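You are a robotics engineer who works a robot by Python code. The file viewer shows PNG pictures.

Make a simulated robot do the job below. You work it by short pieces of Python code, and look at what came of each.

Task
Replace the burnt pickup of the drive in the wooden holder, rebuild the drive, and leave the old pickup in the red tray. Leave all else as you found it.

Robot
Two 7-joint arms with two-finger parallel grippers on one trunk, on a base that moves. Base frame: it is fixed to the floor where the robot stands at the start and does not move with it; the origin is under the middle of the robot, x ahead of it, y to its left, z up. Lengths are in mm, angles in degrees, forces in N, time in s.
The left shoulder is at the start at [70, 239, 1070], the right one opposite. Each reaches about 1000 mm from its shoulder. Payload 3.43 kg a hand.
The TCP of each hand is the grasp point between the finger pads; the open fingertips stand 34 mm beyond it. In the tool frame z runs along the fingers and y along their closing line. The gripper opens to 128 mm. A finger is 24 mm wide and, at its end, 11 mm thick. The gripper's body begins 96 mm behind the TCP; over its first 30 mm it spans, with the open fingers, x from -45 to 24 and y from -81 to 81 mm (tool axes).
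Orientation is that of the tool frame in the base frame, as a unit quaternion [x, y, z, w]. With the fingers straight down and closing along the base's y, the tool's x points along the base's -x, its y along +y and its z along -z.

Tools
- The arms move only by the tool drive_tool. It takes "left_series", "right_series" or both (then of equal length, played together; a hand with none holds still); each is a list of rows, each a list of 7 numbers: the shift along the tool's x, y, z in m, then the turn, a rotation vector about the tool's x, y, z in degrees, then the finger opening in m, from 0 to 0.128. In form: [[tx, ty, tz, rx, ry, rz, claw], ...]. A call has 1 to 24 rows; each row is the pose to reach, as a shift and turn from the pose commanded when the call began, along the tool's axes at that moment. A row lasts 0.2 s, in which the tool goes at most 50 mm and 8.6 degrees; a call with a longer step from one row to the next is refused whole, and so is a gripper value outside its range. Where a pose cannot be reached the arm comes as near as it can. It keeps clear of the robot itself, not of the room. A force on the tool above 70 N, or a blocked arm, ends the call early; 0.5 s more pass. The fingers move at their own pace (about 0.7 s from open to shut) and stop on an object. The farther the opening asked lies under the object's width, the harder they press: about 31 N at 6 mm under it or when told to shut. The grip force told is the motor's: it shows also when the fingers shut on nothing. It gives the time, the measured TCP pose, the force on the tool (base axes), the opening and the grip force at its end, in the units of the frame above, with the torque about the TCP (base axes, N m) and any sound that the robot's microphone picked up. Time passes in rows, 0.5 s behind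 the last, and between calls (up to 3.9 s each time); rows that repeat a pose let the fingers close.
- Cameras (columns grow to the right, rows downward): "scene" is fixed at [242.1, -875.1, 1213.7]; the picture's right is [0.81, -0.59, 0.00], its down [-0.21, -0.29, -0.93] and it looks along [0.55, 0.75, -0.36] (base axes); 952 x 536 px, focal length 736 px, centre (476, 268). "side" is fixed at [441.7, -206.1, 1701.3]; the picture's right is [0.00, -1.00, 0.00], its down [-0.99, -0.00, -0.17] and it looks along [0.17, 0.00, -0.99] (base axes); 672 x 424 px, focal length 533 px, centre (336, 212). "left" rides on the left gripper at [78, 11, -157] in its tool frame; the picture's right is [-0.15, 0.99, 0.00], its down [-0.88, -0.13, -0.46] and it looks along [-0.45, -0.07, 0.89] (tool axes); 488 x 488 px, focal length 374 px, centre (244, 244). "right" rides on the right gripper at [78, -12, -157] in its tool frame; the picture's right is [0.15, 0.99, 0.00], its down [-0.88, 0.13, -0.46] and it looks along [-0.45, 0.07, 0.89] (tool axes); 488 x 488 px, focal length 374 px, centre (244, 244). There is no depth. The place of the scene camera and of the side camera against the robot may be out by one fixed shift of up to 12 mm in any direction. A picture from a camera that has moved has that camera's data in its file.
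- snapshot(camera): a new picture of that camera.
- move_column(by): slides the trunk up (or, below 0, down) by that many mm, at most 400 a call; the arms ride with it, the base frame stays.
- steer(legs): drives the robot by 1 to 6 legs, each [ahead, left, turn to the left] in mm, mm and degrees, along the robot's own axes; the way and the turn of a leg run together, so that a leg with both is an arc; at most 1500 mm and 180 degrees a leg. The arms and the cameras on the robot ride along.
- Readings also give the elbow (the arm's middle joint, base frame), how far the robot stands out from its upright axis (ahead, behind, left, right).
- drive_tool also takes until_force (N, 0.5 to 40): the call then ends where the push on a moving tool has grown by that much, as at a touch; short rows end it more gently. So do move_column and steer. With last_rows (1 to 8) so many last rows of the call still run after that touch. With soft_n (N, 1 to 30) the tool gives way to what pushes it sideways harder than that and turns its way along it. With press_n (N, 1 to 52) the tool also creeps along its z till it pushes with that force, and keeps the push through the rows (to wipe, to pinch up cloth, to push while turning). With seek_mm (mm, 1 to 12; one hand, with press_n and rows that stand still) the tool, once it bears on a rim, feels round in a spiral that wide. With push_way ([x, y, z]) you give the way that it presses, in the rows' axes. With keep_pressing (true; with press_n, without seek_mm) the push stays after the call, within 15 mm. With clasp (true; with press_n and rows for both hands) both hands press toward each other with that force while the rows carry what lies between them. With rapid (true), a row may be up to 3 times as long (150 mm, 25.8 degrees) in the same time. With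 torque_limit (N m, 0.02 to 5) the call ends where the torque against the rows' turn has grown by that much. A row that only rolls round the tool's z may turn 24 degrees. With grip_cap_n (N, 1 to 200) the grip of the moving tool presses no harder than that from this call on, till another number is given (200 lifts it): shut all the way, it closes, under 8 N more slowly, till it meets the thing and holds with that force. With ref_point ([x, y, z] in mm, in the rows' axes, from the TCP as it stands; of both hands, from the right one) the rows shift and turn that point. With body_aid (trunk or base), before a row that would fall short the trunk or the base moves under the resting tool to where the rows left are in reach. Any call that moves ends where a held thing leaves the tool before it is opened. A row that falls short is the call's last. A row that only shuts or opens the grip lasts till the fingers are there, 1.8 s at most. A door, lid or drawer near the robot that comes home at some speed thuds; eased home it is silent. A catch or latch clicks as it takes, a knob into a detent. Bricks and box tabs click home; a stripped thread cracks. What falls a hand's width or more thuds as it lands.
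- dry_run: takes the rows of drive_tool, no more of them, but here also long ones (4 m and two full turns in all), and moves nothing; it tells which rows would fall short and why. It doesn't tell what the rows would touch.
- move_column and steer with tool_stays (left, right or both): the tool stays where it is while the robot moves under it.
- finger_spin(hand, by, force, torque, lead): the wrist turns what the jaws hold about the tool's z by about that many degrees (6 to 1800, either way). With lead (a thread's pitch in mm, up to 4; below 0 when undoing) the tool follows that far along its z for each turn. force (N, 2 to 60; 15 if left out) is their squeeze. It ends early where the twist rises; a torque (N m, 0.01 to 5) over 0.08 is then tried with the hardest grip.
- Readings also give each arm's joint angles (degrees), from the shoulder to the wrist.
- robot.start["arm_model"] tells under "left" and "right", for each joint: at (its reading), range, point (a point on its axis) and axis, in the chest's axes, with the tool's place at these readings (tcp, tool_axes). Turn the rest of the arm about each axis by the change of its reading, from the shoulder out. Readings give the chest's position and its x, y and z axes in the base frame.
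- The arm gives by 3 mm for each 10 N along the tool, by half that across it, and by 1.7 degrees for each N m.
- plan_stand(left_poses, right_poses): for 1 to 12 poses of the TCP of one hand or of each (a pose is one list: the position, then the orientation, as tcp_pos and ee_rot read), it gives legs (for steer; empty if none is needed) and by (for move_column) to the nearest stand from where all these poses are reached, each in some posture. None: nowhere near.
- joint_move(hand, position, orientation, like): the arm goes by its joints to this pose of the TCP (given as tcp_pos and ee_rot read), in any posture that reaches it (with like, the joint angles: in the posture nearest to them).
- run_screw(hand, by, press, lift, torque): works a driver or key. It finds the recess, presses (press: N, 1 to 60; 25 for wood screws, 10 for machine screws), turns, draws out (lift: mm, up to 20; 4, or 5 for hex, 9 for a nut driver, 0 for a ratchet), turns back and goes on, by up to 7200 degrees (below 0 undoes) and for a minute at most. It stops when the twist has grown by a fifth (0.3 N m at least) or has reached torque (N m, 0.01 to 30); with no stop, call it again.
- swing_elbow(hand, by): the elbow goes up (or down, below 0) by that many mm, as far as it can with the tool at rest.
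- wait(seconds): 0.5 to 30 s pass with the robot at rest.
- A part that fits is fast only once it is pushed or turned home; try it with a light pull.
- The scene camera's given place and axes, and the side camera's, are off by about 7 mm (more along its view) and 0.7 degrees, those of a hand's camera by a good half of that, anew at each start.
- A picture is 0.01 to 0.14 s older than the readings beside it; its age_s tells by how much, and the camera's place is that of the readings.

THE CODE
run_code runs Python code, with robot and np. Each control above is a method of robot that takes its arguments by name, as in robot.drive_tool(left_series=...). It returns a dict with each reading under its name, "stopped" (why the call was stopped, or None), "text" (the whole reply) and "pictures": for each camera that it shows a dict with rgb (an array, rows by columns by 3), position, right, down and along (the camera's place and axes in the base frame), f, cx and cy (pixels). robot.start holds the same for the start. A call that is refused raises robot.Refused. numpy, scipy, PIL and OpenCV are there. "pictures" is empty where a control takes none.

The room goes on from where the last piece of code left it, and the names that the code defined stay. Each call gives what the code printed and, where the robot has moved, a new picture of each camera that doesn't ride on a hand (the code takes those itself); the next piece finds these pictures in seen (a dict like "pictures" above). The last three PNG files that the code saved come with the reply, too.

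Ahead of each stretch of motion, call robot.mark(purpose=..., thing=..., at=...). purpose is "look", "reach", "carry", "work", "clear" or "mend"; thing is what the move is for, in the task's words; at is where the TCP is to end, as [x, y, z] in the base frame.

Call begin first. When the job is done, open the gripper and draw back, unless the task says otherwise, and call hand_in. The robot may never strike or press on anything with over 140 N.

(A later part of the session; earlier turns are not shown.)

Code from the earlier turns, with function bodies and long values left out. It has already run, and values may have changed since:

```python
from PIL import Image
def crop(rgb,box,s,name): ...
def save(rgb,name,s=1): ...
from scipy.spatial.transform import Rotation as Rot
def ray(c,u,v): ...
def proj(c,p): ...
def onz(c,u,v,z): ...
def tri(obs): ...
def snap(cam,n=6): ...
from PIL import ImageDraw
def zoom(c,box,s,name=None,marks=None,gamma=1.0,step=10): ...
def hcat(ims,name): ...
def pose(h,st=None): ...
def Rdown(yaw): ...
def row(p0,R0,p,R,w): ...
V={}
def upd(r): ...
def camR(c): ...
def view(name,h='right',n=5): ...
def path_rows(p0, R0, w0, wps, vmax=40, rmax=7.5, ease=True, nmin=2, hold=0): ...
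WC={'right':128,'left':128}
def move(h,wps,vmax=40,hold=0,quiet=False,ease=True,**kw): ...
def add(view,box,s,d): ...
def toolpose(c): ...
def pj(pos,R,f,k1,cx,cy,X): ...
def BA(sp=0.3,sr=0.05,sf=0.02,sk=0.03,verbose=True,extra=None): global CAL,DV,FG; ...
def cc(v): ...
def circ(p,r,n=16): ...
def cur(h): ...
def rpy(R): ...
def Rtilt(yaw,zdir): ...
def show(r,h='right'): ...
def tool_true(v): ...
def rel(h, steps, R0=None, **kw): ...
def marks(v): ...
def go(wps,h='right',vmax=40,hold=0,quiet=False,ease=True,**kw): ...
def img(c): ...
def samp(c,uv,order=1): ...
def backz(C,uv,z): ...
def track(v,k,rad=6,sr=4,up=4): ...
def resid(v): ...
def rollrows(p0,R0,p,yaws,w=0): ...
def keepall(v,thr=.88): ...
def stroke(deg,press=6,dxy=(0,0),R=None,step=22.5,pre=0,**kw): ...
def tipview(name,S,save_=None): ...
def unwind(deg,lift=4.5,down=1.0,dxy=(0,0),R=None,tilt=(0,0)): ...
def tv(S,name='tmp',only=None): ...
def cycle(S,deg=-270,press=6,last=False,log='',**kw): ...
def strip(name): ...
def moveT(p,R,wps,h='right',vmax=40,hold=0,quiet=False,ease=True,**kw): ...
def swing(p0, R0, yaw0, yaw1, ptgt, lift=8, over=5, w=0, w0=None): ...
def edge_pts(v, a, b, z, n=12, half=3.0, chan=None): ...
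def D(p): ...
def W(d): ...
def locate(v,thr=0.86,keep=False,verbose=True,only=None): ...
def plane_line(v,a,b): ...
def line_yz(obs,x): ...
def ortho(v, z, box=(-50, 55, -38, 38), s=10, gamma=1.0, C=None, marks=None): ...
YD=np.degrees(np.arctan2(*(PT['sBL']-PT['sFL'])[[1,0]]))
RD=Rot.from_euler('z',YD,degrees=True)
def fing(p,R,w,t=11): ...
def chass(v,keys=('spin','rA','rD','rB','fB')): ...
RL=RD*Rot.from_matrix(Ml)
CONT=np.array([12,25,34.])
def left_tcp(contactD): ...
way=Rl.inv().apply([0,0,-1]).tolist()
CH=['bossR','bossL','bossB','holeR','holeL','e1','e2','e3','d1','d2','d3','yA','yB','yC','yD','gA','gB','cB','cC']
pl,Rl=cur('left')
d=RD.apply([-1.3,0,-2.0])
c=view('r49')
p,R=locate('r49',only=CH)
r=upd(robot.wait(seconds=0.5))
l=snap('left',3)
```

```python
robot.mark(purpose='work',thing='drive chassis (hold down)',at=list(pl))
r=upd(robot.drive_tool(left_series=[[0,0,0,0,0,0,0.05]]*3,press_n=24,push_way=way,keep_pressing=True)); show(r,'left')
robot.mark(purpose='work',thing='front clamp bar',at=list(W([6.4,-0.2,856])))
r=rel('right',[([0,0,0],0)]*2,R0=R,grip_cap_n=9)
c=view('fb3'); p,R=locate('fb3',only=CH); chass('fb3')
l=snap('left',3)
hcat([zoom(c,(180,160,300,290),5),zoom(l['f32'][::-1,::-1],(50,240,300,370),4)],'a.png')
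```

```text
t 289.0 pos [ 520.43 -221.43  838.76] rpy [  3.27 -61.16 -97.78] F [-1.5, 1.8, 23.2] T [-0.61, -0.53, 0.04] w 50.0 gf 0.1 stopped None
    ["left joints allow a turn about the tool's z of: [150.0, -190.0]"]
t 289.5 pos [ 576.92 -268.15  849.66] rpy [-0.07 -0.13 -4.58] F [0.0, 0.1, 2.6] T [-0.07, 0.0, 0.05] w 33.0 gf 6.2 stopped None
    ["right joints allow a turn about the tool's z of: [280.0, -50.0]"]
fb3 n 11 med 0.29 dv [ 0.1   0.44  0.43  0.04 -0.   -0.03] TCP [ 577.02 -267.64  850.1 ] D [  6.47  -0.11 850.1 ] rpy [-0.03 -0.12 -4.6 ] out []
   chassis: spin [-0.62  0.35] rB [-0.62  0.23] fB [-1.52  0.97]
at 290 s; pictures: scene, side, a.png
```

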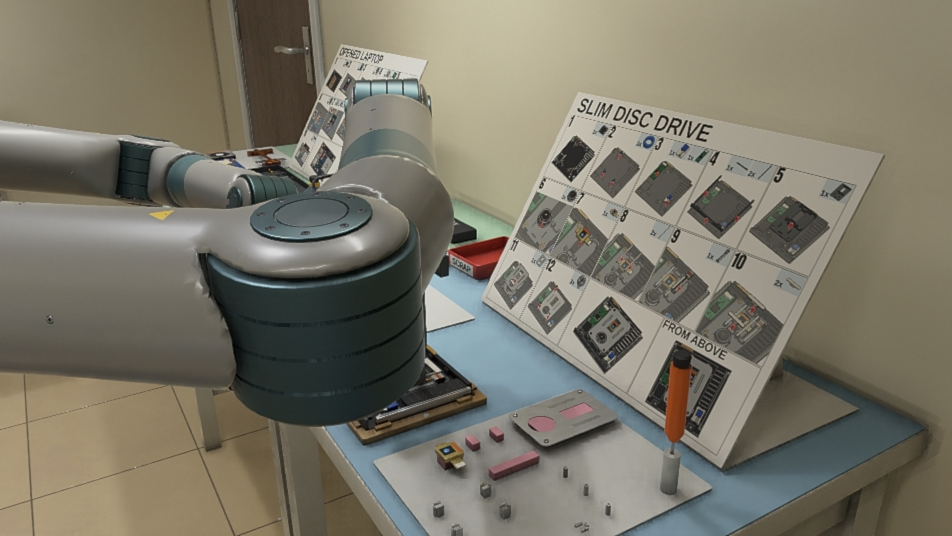

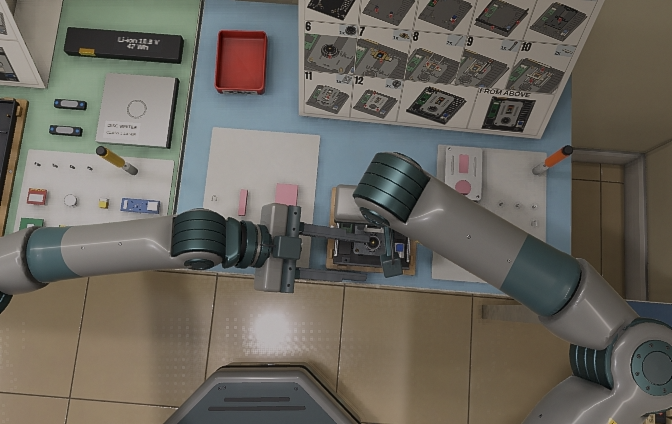

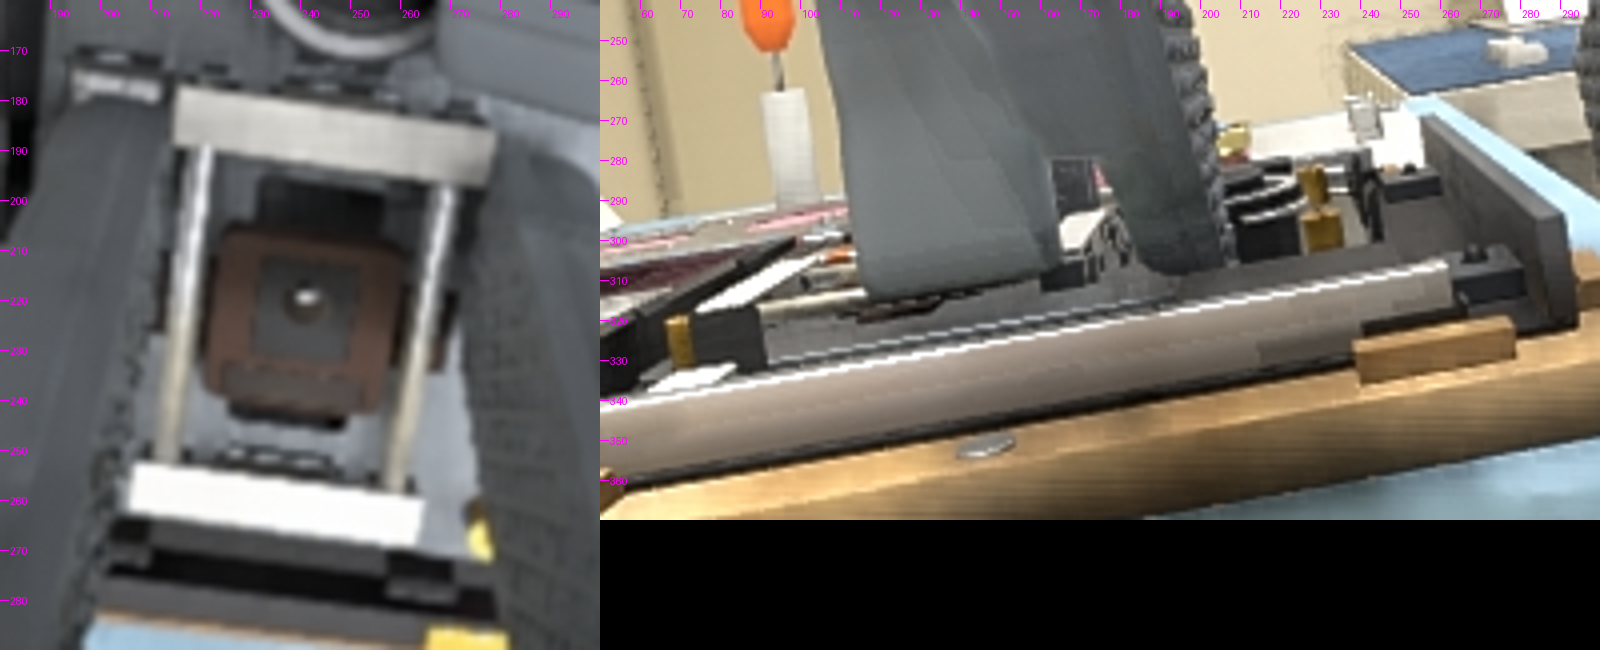

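```python
r=rel('right',[([0,0,0],0)]*4,R0=R,grip_cap_n=11)
print(r['text'])
```

```text
t 290.4 pos [ 576.77 -268.08  849.67] rpy [-0.16 -0.23 -4.55] F [0.9, -1.0, 1.7] T [-0.02, -0.04, -0.04] w 32.1 gf 9.0 stopped None
    ["right joints allow a turn about the tool's z of: [280.0, -50.0]"]
clock: 290.4
left_tcp_pos: [521.2, -220.4, 838.4]
left_ee_rot: [0.639, 0.575, -0.369, 0.354]
left_ft_force: [-0.5, 0.5, 22.7]
left_mean force: [-0.36, 0.27, 22.51]
left_still pressing with: 24
left_torque: [-0.58, -0.56, 0.01]
left_grip_width: 50.2
left_grip_force: 0.1
left_joint angles: [72.3, 14.9, -84.5, 101.4, 87.8, -33.7, -18.5]
left_elbow: [474.4, 319.3, 939.5]
right_tcp_pos: [576.6, -268.3, 850.8]
right_ee_rot: [0.039, 0.999, -0.001, 0.002]
right_ft_force: [0.9, -1.0, 1.7]
right_mean force: [1.26, -0.88, 2.25]
right_torque: [-0.02, -0.04, -0.04]
right_grip_width: 32.1
right_grip_force: 9.0
right_joint angles: [87.7, 48.8, -82.8, 108.8, -90.1, 95.6, -115.6]
right_elbow: [378.3, -538.1, 1054.2]
right joints allow a turn about the tool's z of: [280.0, -50.0]
trunk travel left (down, up): [-544.0, 396.0]
robot x, y, heading: [2.1, -0.4, -0.2]
stands out: [629.0, 299.0, 378.0, 616.0]
chest position: [2.8, 0.7, 1064.0]
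chest axes: [[1.0, 0.0, -0.0025], [0.0, 1.0, 0.0004], [0.0025, -0.0004, 1.0]]
at 290 s; pictures: scene, side
```

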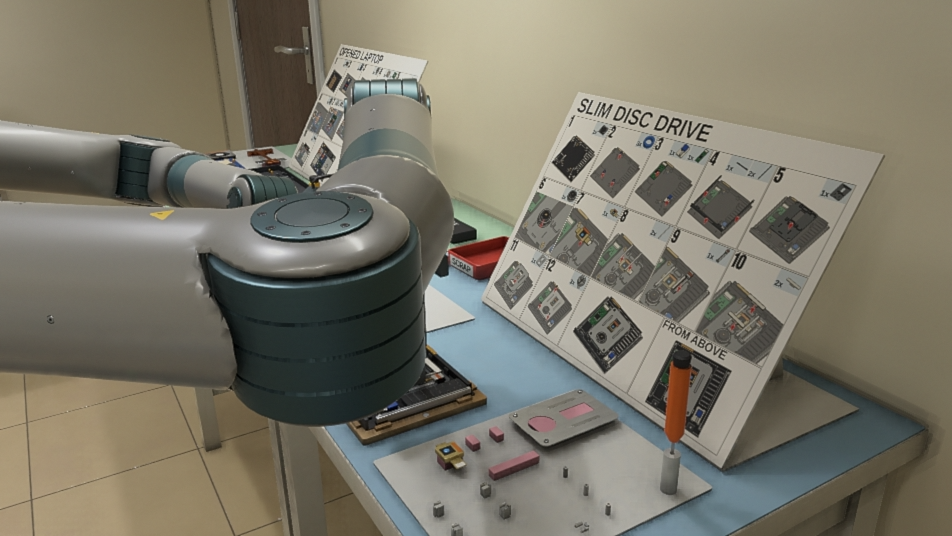

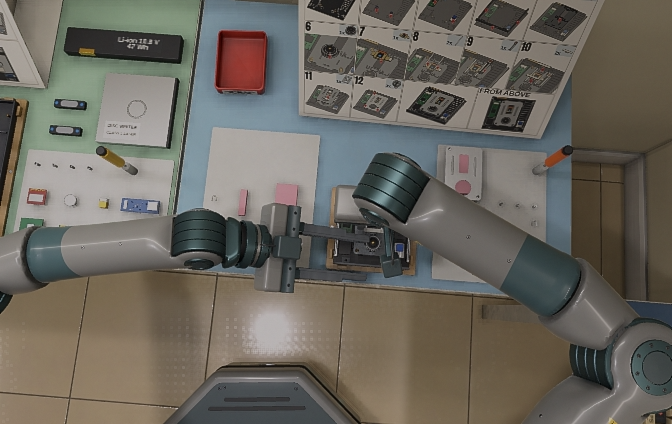

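```python
c=view('fb4'); p,R=locate('fb4',only=CH); chass('fb4')
r=rel('right',[([0,0,z],0) for z in (2.5,5,6,6,6)],R0=R)
print(r.get('right_mean force'),r.get('left_mean force'))
c=view('r50'); p,R=locate('r50',only=CH); chass('r50')
l=snap('left',3)
hcat([zoom(c,(180,160,300,290),5),zoom(l['f32'][::-1,::-1],(50,240,300,370),4)],'a.png')
```

```text
fb4 n 11 med 0.29 dv [ 0.15  0.43  0.37  0.04 -0.   -0.03] TCP [ 576.93 -267.58  850.06] D [  6.37  -0.06 850.06] rpy [-0.12 -0.23 -4.58] out []
   chassis: spin [-0.6   0.39] rB [-0.64  0.22] fB [-1.39  0.81]
t 291.6 pos [ 574.9  -265.43  853.51] rpy [ 0.04 -0.15 -4.55] F [-0.6, 0.0, -0.2] T [-0.02, -0.04, 0.0] w 20.6 gf 0.1 stopped stopped in row 4 (right hand): the held thing left the tool; the commanded pose is now the measured one
    ["right joints allow a turn about the tool's z of: [280.0, -50.0]", 'stopped in row 4 (right hand): the held thing left the tool; the commanded pose is now the measured one']
None None
r50 n 12 med 0.29 dv [ 1.76 -0.07  1.04  0.01 -0.04  0.04] TCP [ 576.04 -266.81  854.44] D [  5.42   0.63 854.44] rpy [-0.01 -0.07 -4.55] out []
   chassis: spin [-0.51  0.36]
at 293 s; pictures: scene, side, a.png
```

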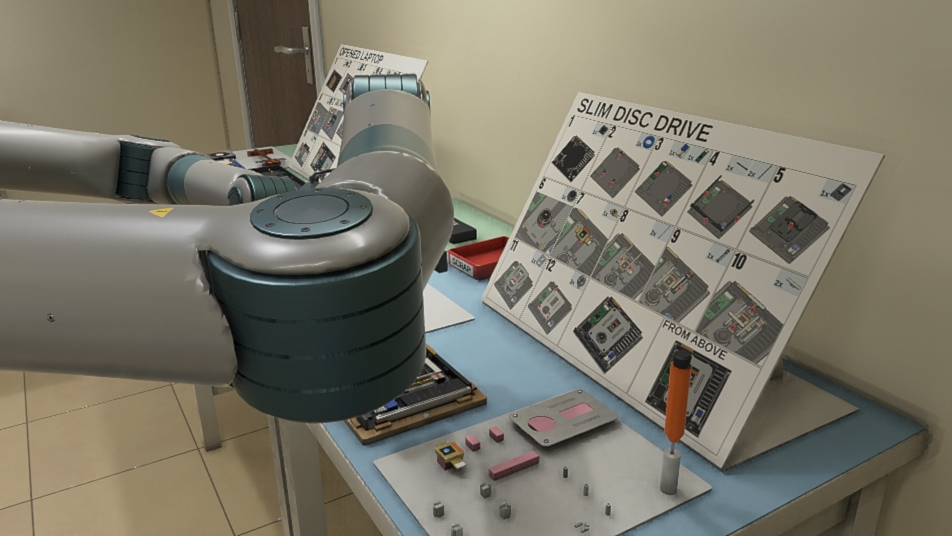

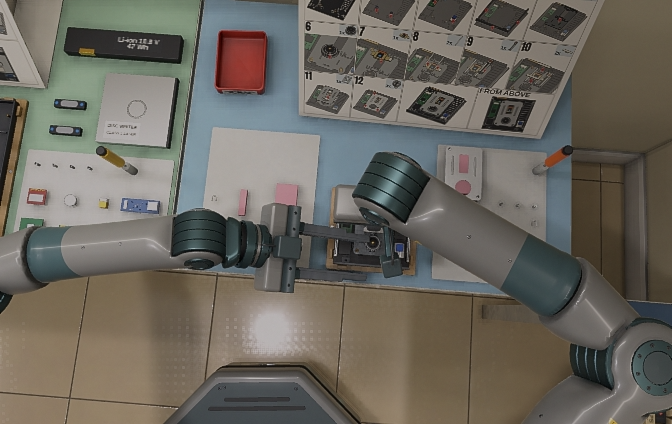

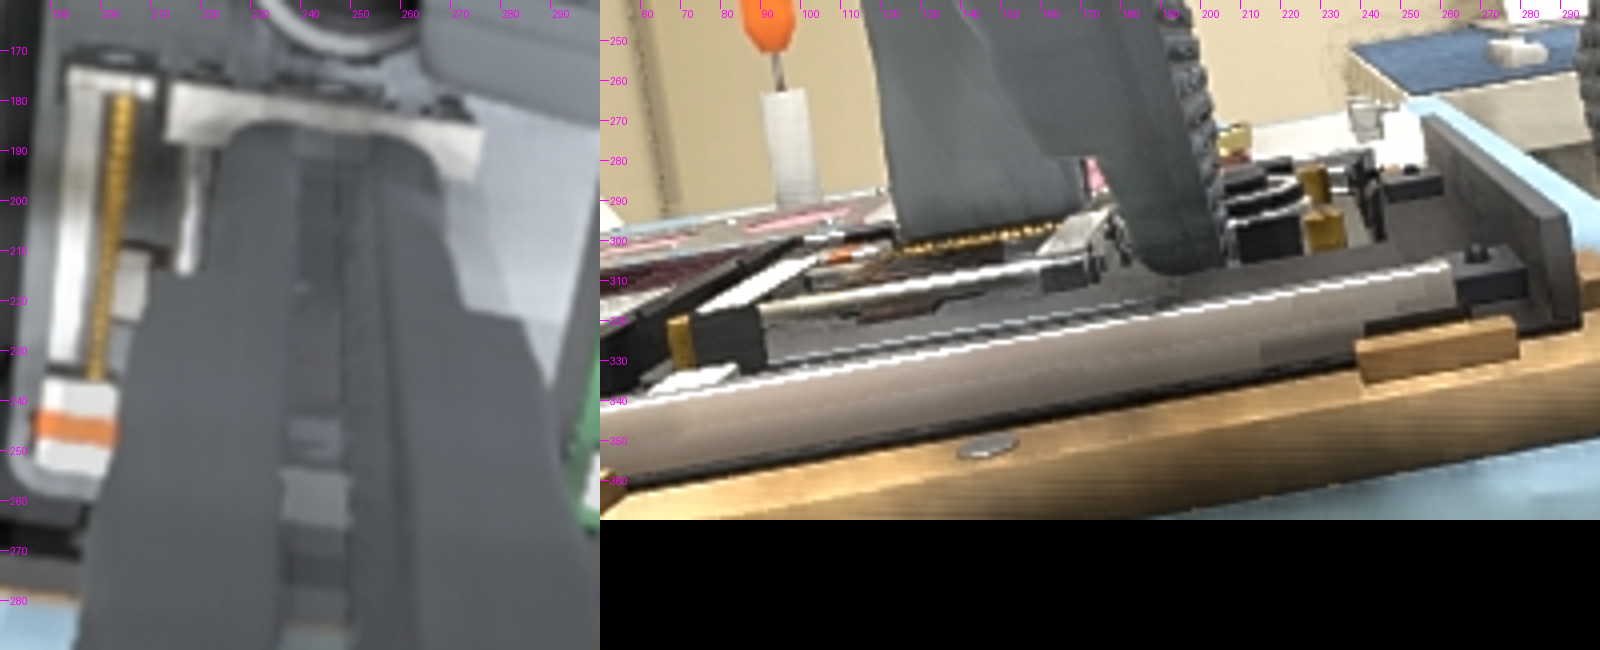

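```python
WC['right']=0
for k in ['r30','r31','r32','r50']:
    print(k,D(cc(k)['position']))
def crop3(v,dpts,s,gamma=.7,pad=6):
    uv=proj(cc(v),np.array([W(d) for d in dpts])); b=[uv[:,0].min()-pad,uv[:,1].min()-pad,uv[:,0].max()+pad,uv[:,1].max()+pad]
    return zoom(V[v],b,s,gamma=gamma),[int(round(x)) for x in b]
bx=[[x,y,z] for x in(-20,66) for y in(-55,30) for z in(805,820)]
im,b=crop3('r31',bx,7);im.save('a.png');print(b)
im,b=crop3('r30',bx,8);im.save('b.png');print(b)
im,b=crop3('r50',[[x,y,z] for x in(-20,66) for y in(-55,-10) for z in(805,820)],8);im.save('c.png');print(b)
```

```text
r30 [  36.27 -156.68 1001.67]
r31 [  -6.    -87.34 1022.6 ]
r32 [ -70.55  -11.38 1015.24]
r50 [ -65.78   -9.71 1007.42]
[274, 27, 493, 228]
[422, -69, 732, 188]
[131, 131, 237, 303]
at 293 s; pictures: a.png, c.png
```

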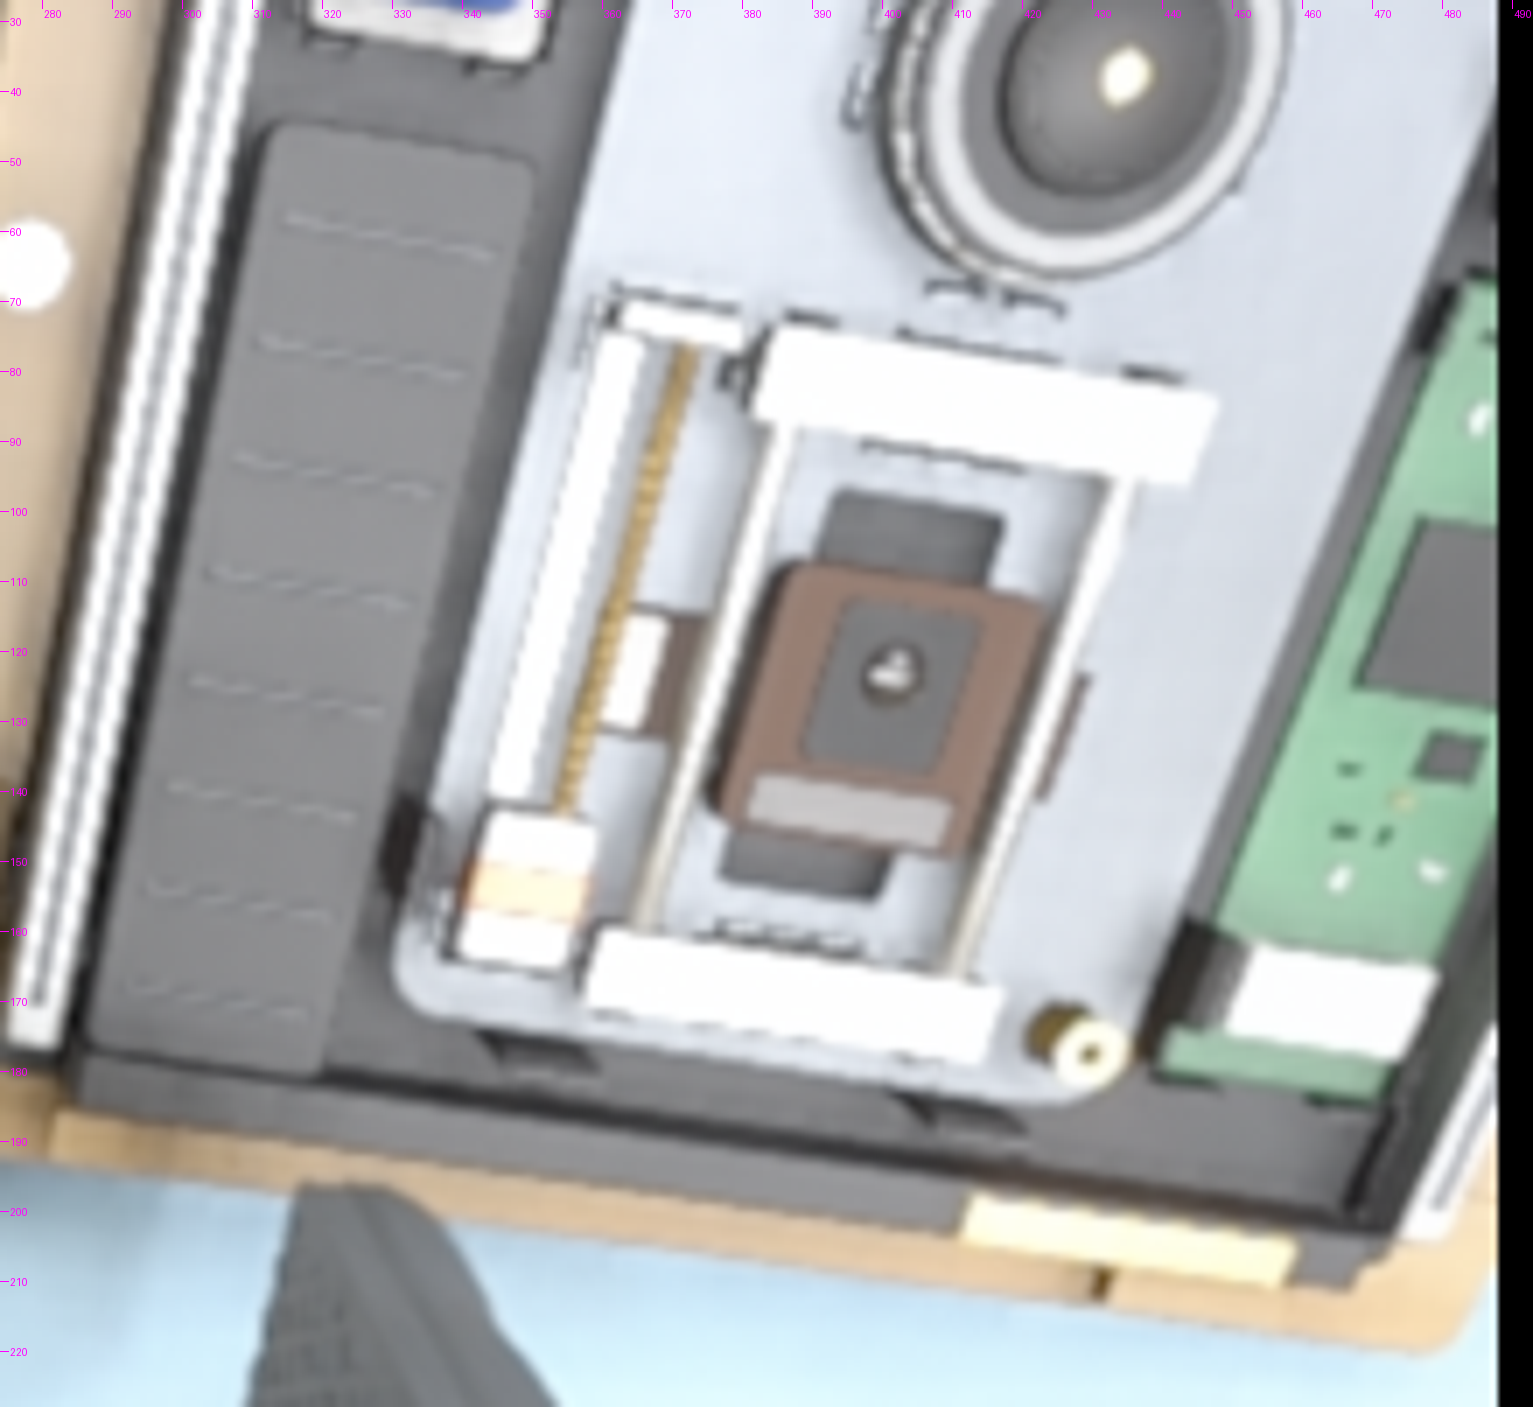

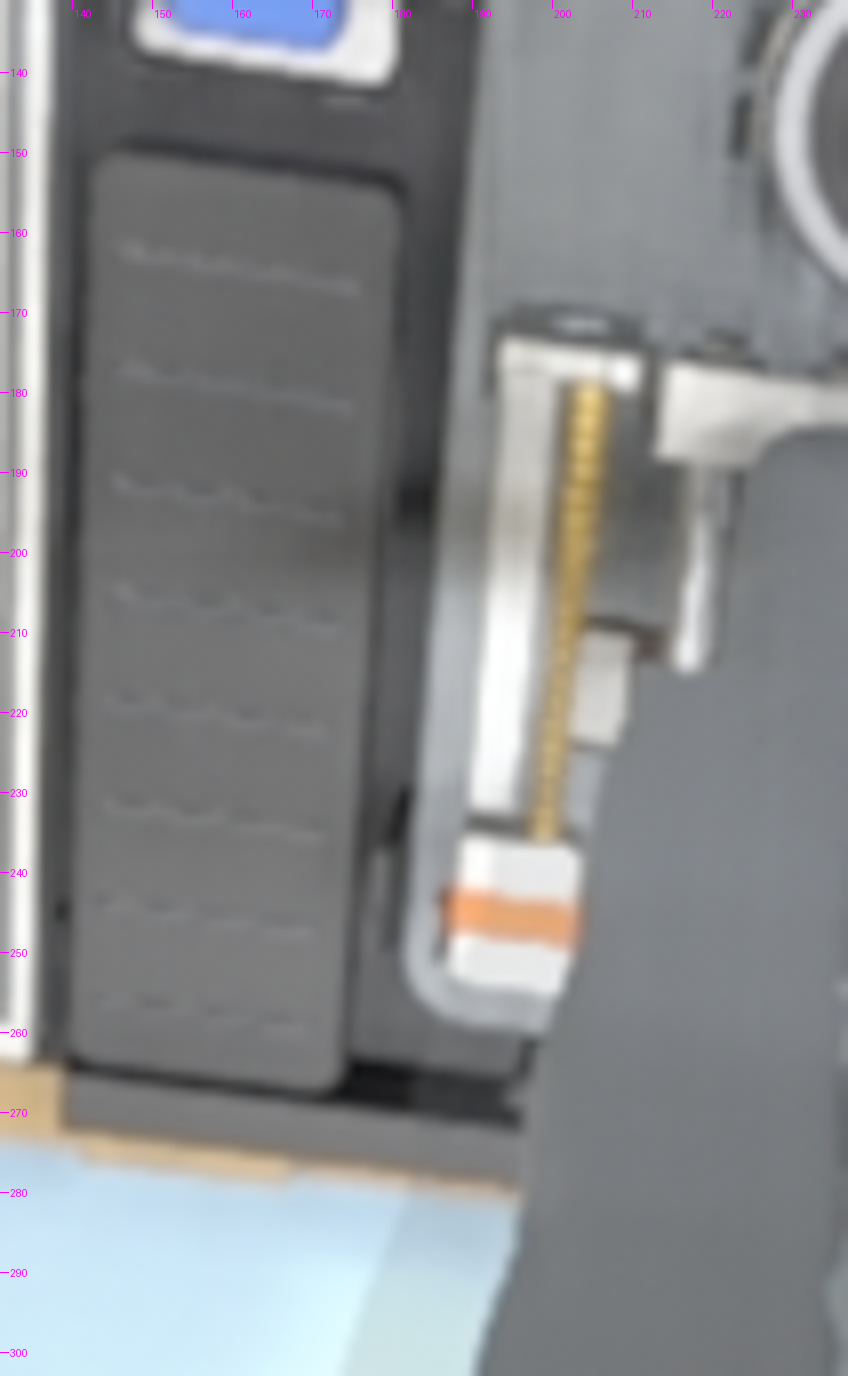

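```python
def T2(a,b,va='r31',vb='r50',ba=(274,27),sa=7,bb=(131,131),sb=8):
    X=tri([(cc(va),ba[0]+a[0]/sa,ba[1]+a[1]/sa),(cc(vb),bb[0]+b[0]/sb,bb[1]+b[1]/sb)])
    return X
for n,a,b in [('wall rear-left',(73,1105),(62,1130)),('blk FL',(268,122),(92,148)),('blk FR',(537,162),(406,183)),('blk RR',(322,1076),(345,1093)),('blk RL',(86,1042),(70,1063)),('motor RL',(452,955),(445,976)),('motor FL',(488,808),(462,835)),('tab FL',(622,298),(502,340)),('tab FR',(745,320),(643,358)),('rib1 L',(287,217),(118,247)),('rib1 R',(495,258),(360,293))]:
    X=T2(a,b); print(n,X if isinstance(X,tuple) else D(X))
    if isinstance(X,tuple): print(D(X[0]))
```

```text
wall rear-left (array([ 622.41, -326.59,  816.81]), [array([0.2, 0.4]), array([-0.2, -0.4])])
[ 56.65 -55.04 816.81]
blk FL (array([ 550.66, -320.58,  813.6 ]), [array([-0.2, -0.4]), array([0.2, 0.3])])
[-15.35 -55.08 813.6 ]
blk FR (array([ 552.02, -300.73,  811.92]), [array([-0.1, -0.2]), array([0.1, 0.2])])
[-15.66 -35.19 811.92]
blk RR (array([ 619.55, -306.06,  814.09]), [array([0.2, 0.4]), array([-0.2, -0.4])])
[ 52.08 -34.82 814.09]
blk RL (array([ 617.43, -325.98,  815.52]), [array([0.2, 0.3]), array([-0.2, -0.3])])
[ 51.63 -54.85 815.52]
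motor RL (array([ 608.06, -298.02,  816.63]), [array([-0. , -0.1]), array([0. , 0.1])])
[ 39.94 -27.77 816.63]
motor FL (array([ 596.77, -296.93,  816.  ]), [array([0.2, 0.3]), array([-0.2, -0.3])])
[ 28.61 -27.64 816.  ]
tab FL (array([ 560.52, -294.05,  816.58]), [array([0.1, 0.3]), array([-0.2, -0.3])])
[ -7.75 -27.82 816.58]
tab FR (array([ 561.36, -284.85,  816.09]), [array([0.1, 0.2]), array([-0.1, -0.2])])
[ -7.69 -18.58 816.09]
rib1 L (array([ 556.5 , -318.74,  815.65]), [array([-0.2, -0.5]), array([0.3, 0.4])])
[ -9.69 -52.76 815.65]
rib1 R (array([ 558.42, -303.36,  815.4 ]), [array([0., 0.]), array([-0., -0.])])
[ -9.07 -37.27 815.4 ]
at 293 s; pictures: none, as the robot has not moved
```

```python
def toolortho(v,xplane,ybox,zbox,s=20,gamma=.8):
    pp,RR=tool_true(v);C=cc(v)
    ys=np.arange(ybox[0],ybox[1],1/s);zs=np.arange(zbox[1],zbox[0],-1/s)
    Y,Z=np.meshgrid(ys,zs);Pw=pp+RR.apply(np.stack([np.full_like(Y,xplane),Y,Z],-1).reshape(-1,3))
    uv=proj(C,Pw).reshape(*Y.shape,2)
    im=Image.fromarray((np.clip(samp(V[v],uv,3)/255,0,1)**gamma*255).astype(np.uint8));d=ImageDraw.Draw(im)
    for y in range(int(np.ceil(ybox[0]/2))*2,int(ybox[1]),2): t=(y-ybox[0])*s;d.line([t,0,t,8],fill=(255,0,255));d.text((t-5,10),str(y),fill=(255,0,255))
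    for z in range(int(np.ceil(zbox[0]/2))*2,int(zbox[1]),2): t=(zbox[1]-z)*s;d.line([0,t,8,t],fill=(255,0,255));d.text((10,t-5),str(z),fill=(255,0,255))
    return im
print(V['r31'].get('w'),V['r30'].get('w'),FG)
hcat([toolortho('r50',11.6,(-18,18),(0,42)),toolortho('r31',11.6,(15,50),(0,42))],'a.png')
l=snap('left',6); zoom(l['f32'][::-1,::-1],(260,200,340,310),9,'b.png')
save(l['rgb'][::-1,::-1].copy(),'c.png',2)
```

```text
72.1 61.4 [11.63  0.98 33.99]
at 293 s; pictures: a.png, b.png, c.png
```

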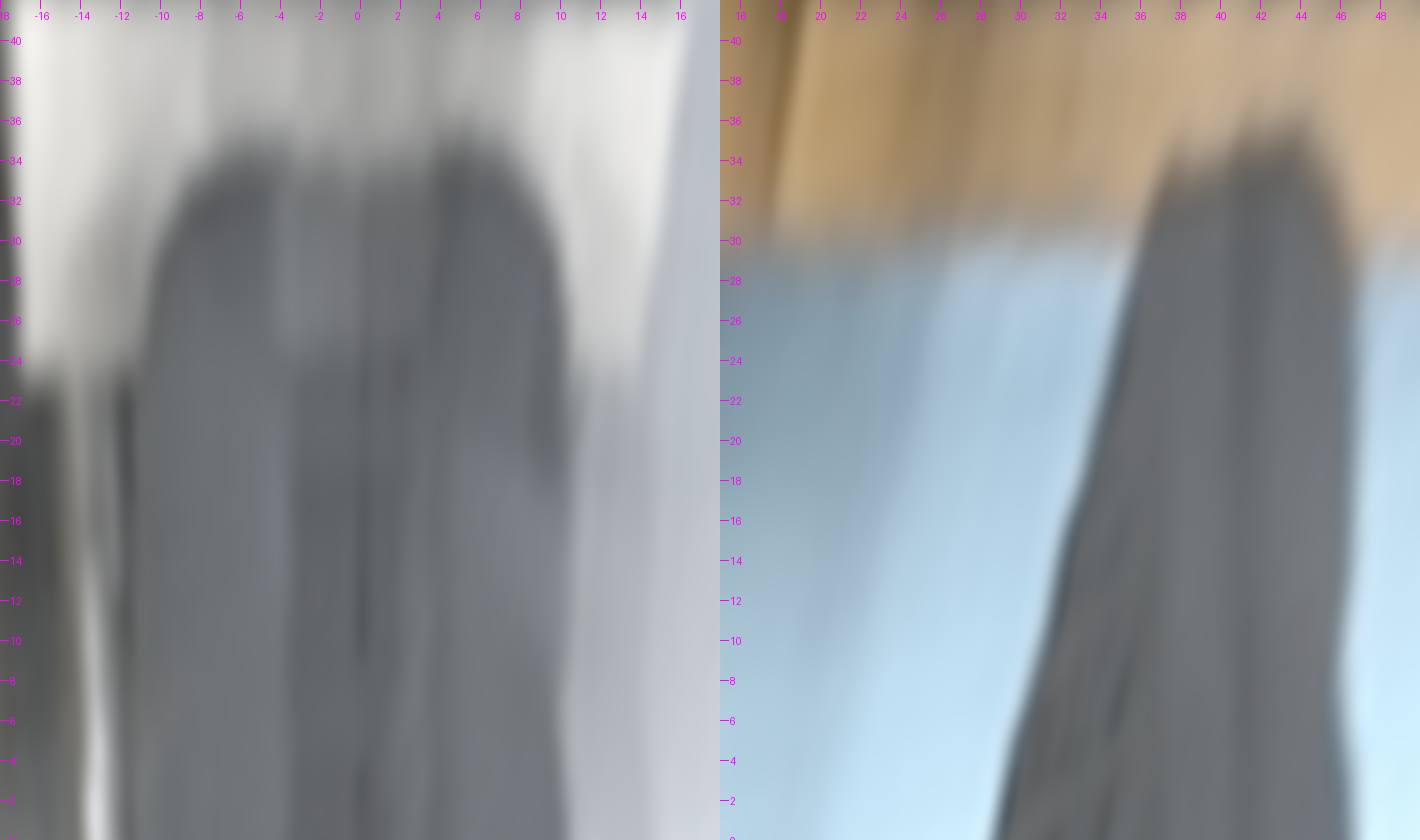

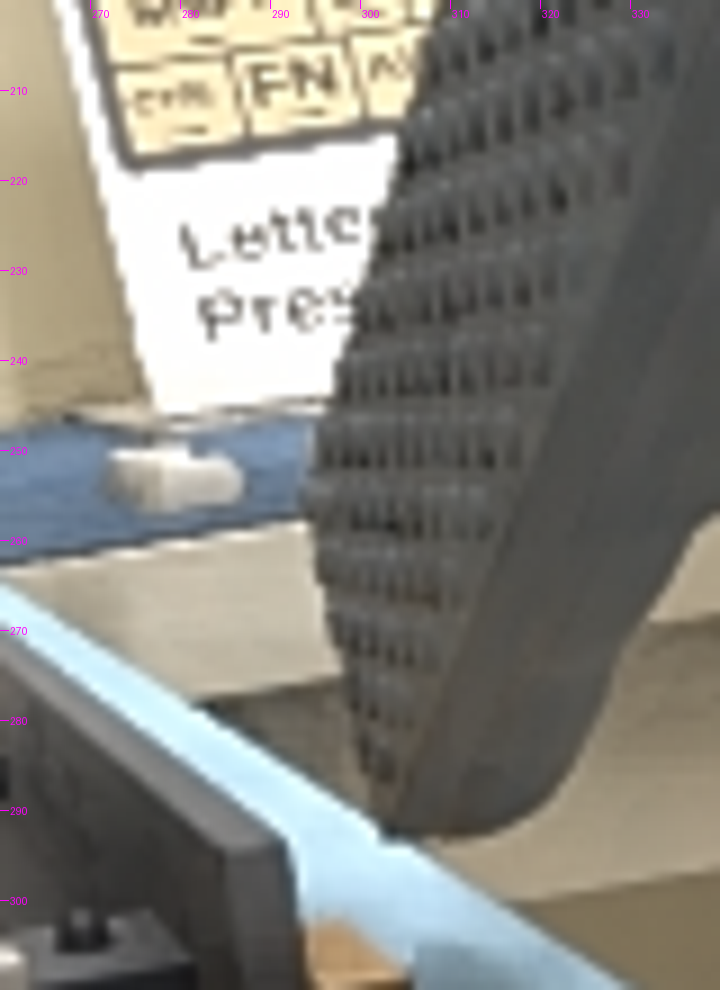

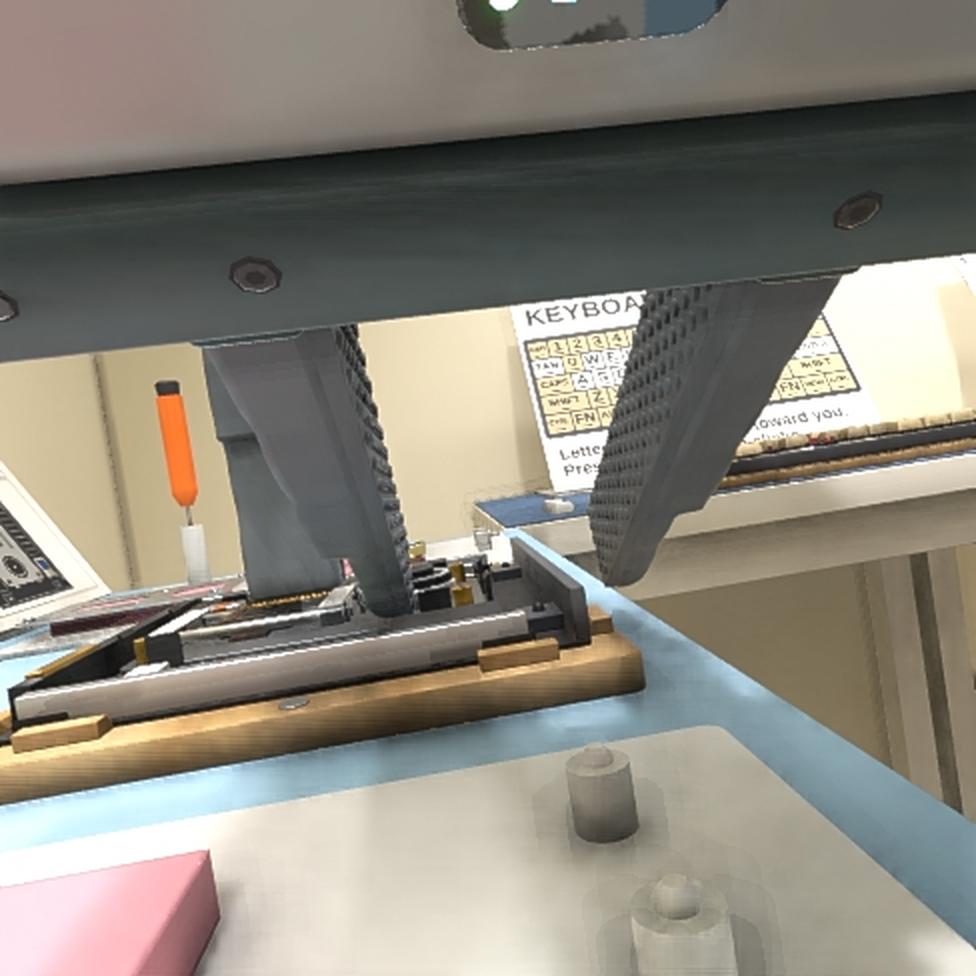

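```python
hcat([ortho('r31',818.7,box=(25,60,-40,-8),s=20,gamma=.6),ortho('r31',816.4,box=(25,60,-40,-8),s=20,gamma=.8)],'a.png')
hcat([ortho('r50',816.4,box=(-15,60,-40,-8),s=14,gamma=.8),ortho('r31',816.4,box=(-15,60,-40,-8),s=14,gamma=1.2),ortho('r44',818.7,box=(-15,60,-40,-8),s=14,gamma=.6)],'b.png')
def Rlean(yaw,a,roll=0): return Rdown(yaw)*Rot.from_euler('y',-a,degrees=True)*Rot.from_euler('x',roll,degrees=True)
RS=Rlean(YD-90,16); print((RD.inv()*RS).as_matrix())
def tcp_from_apex(d,Rr,ax=11.8): return W(d)-Rr.apply([ax,0,34.1])
hovS=tcp_from_apex([15.4,-24.6,821],RS); print(D(hovS))
rows=path_rows(p,R,0,[(p+[1,-3,4],Rdown(-12),5),(hovS+[0,0,2],RS,50.2),(hovS,RS,50.2,3)])
print(len(rows)); print(robot.dry_run(right_series=rows)['text'])
```

```text
[[ 0.    1.   -0.  ]
 [ 0.96 -0.   -0.28]
 [-0.28  0.   -0.96]]
[ 15.4  -26.54 857.03]
15
every row is in reach
at 293 s; pictures: scene, side, a.png, b.png
```

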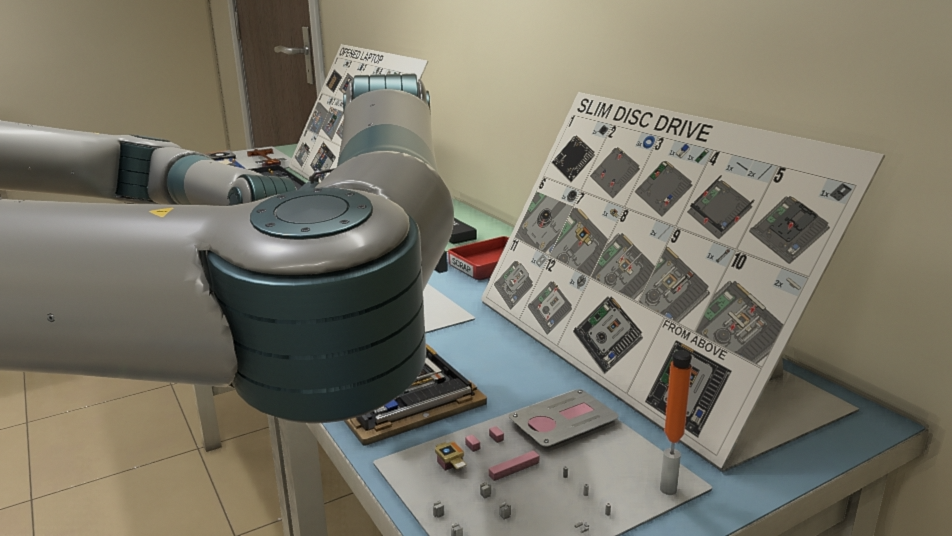

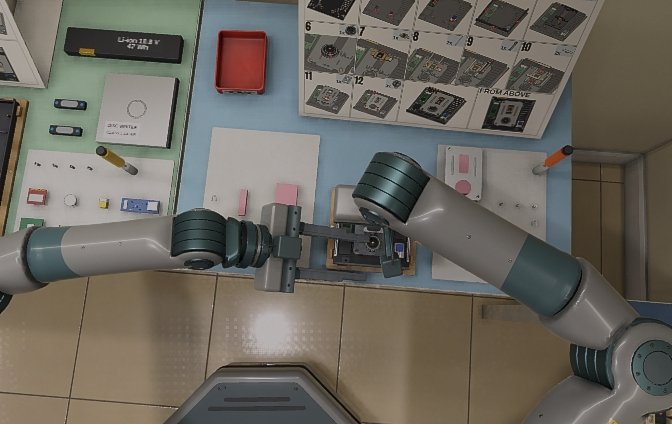

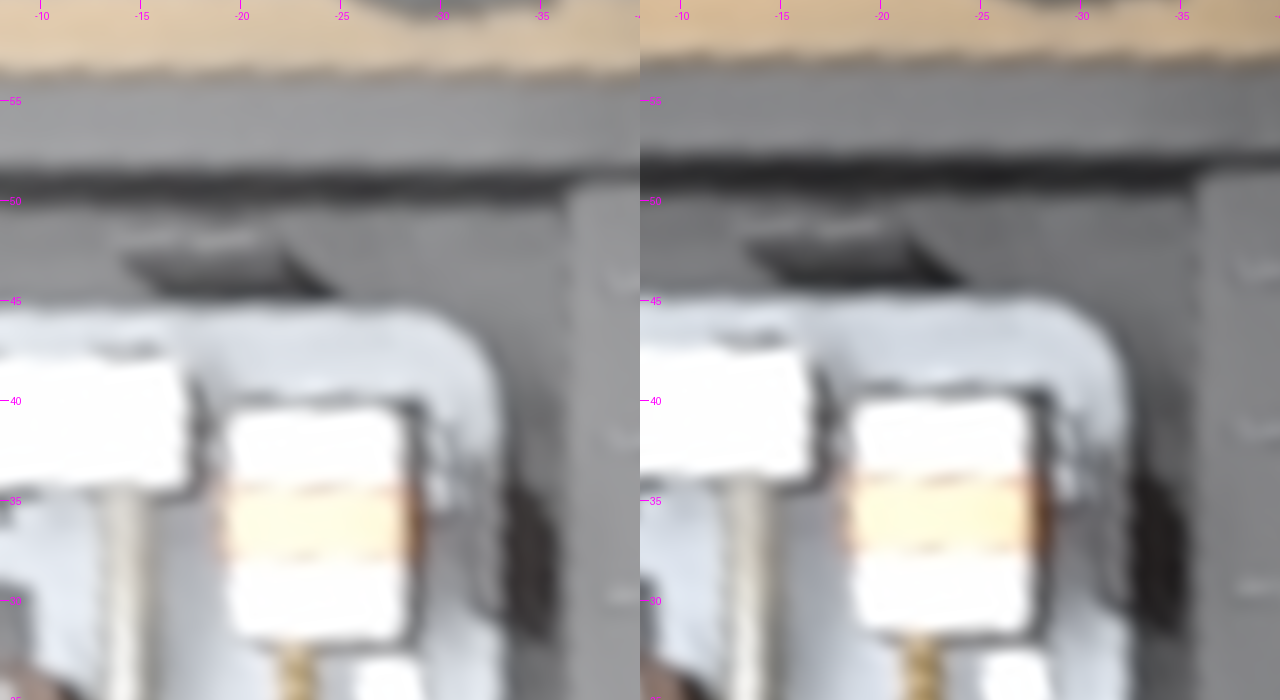

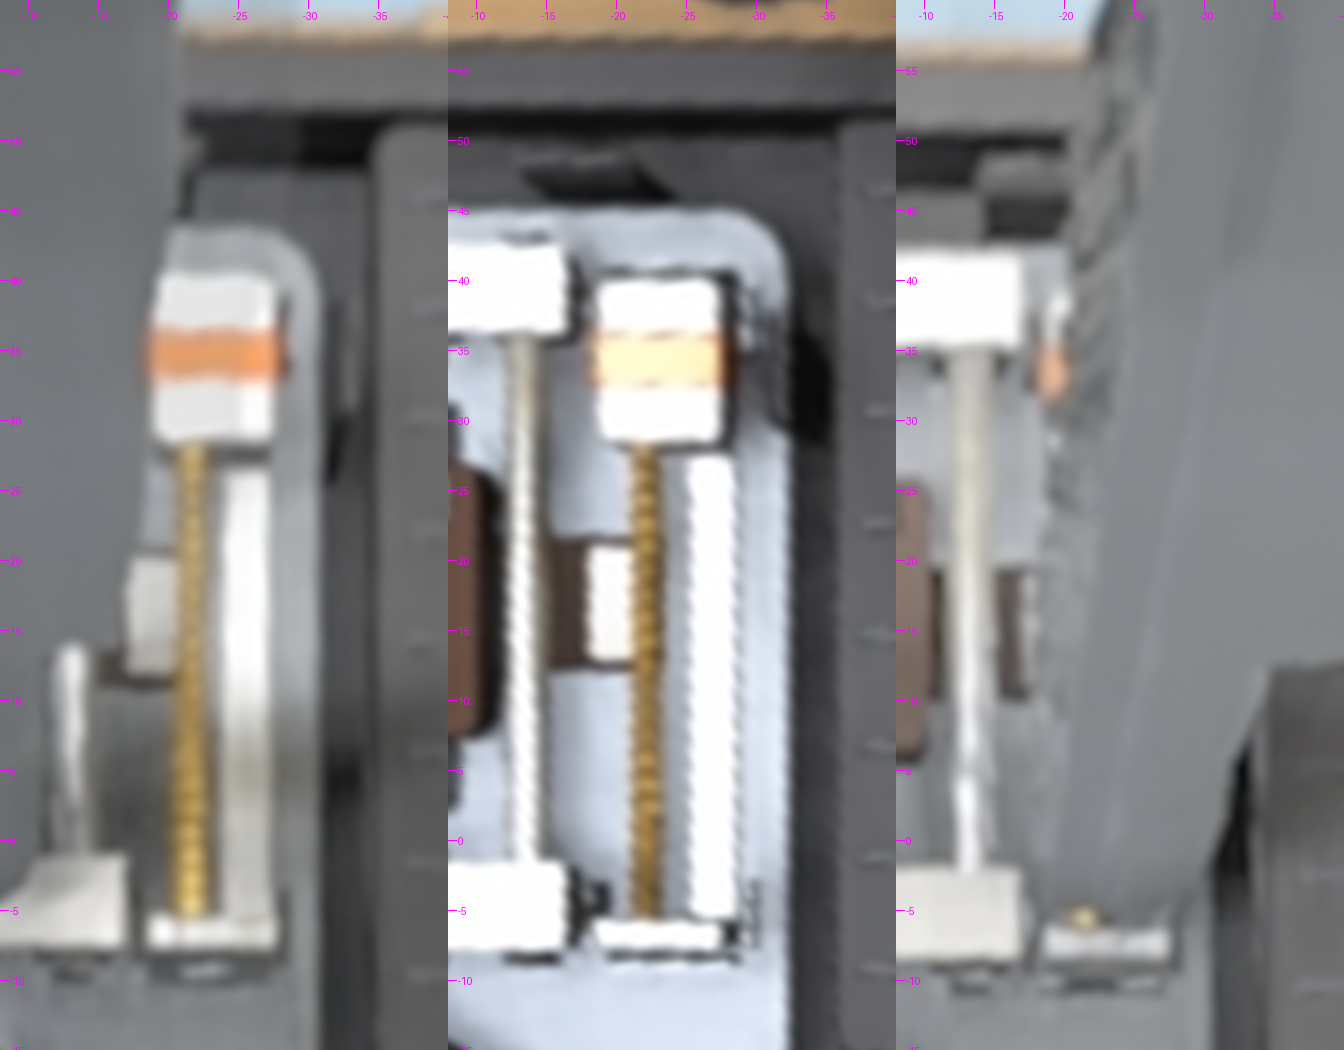

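```python
robot.mark(purpose='reach',thing='sled with lead screw',at=list(tcp_from_apex([15.5,-24.6,813.4],RS)))
MLOG=[]
hovS=tcp_from_apex([15.5,-24.6,821.5],RS)
r=moveT(p,R,[(p+[1,-3,4],Rdown(-12),5),(hovS+[0,0,3],RS,50.2),(hovS,RS,50.2,3)],hold=1)
c=view('r51'); p,R=locate('r51',only=CH); chass('r51')
print('apex',D(p+R.apply([11.8,0,34.1])),(RS.inv()*R).as_rotvec(degrees=True),r['left_mean force'])
save(c['rgb'],'a.png',2)
l=snap('left',3); zoom(l['f32'][::-1,::-1],(30,220,300,370),4,'b.png')
```

```text
t 296.5 pos [ 584.03 -295.28  856.52] rpy [  0.3  -16.18 -94.87] F [-0.5, 0.2, -0.7] T [-0.04, 0.0, -0.02] w 50.4 gf 0.2 stopped None
    ["right joints allow a turn about the tool's z of: [190.0, -140.0]"]
r51 n 12 med 0.35 dv [-0.27  0.89  0.79 -0.03  0.06  0.12] TCP [ 583.88 -294.44  857.36] D [ 15.56 -26.24 857.36] rpy [  0.24 -16.21 -94.73] out ['yA', 'cC']
   chassis: spin [0.04 0.5 ] rA [ 0.43 -0.51] fB [0.3  1.17]
Traceback (most recent call last):
  File "code89", line 7, in <module>
    print('apex',D(p+R.apply([11.8,0,34.1])),(RS.inv()*R).as_rotvec(degrees=True),r['left_mean force'])
                                                                                  ~^^^^^^^^^^^^^^^^^^^
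KeyError: 'left_mean force'
at 297 s; pictures: scene, side
```

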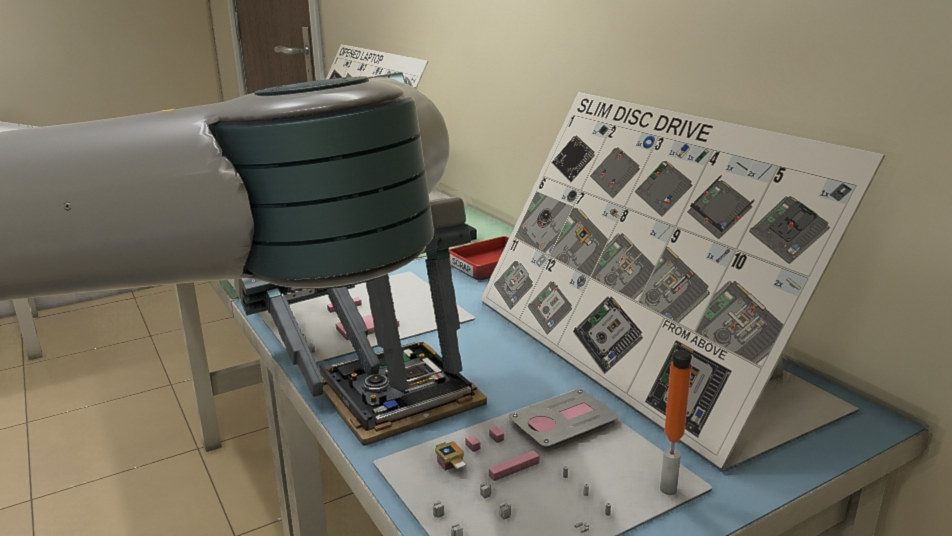

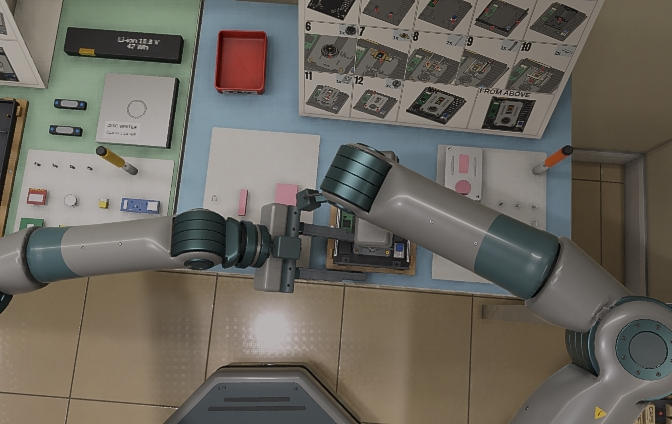

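```python
def apex(p,R): return D(p+R.apply([11.8,0,34.1]))
print('apex',apex(p,R),(RS.inv()*R).as_rotvec(degrees=True),r['left_ft_force'])
zoom(c,(150,70,360,260),6,'a.png',gamma=.7)
l=snap('left',3); zoom(l['f32'][::-1,::-1],(30,220,300,370),5,'b.png',gamma=.7)
s=snap('scene',4); zoom(s,(340,340,490,440),8,'c.png',gamma=.7)
```

```text
apex [ 15.7  -24.43 821.32] [-0.27 -0.21 -0.09] [-0.5, 0.7, 25.0]
at 297 s; pictures: a.png, b.png, c.png
```

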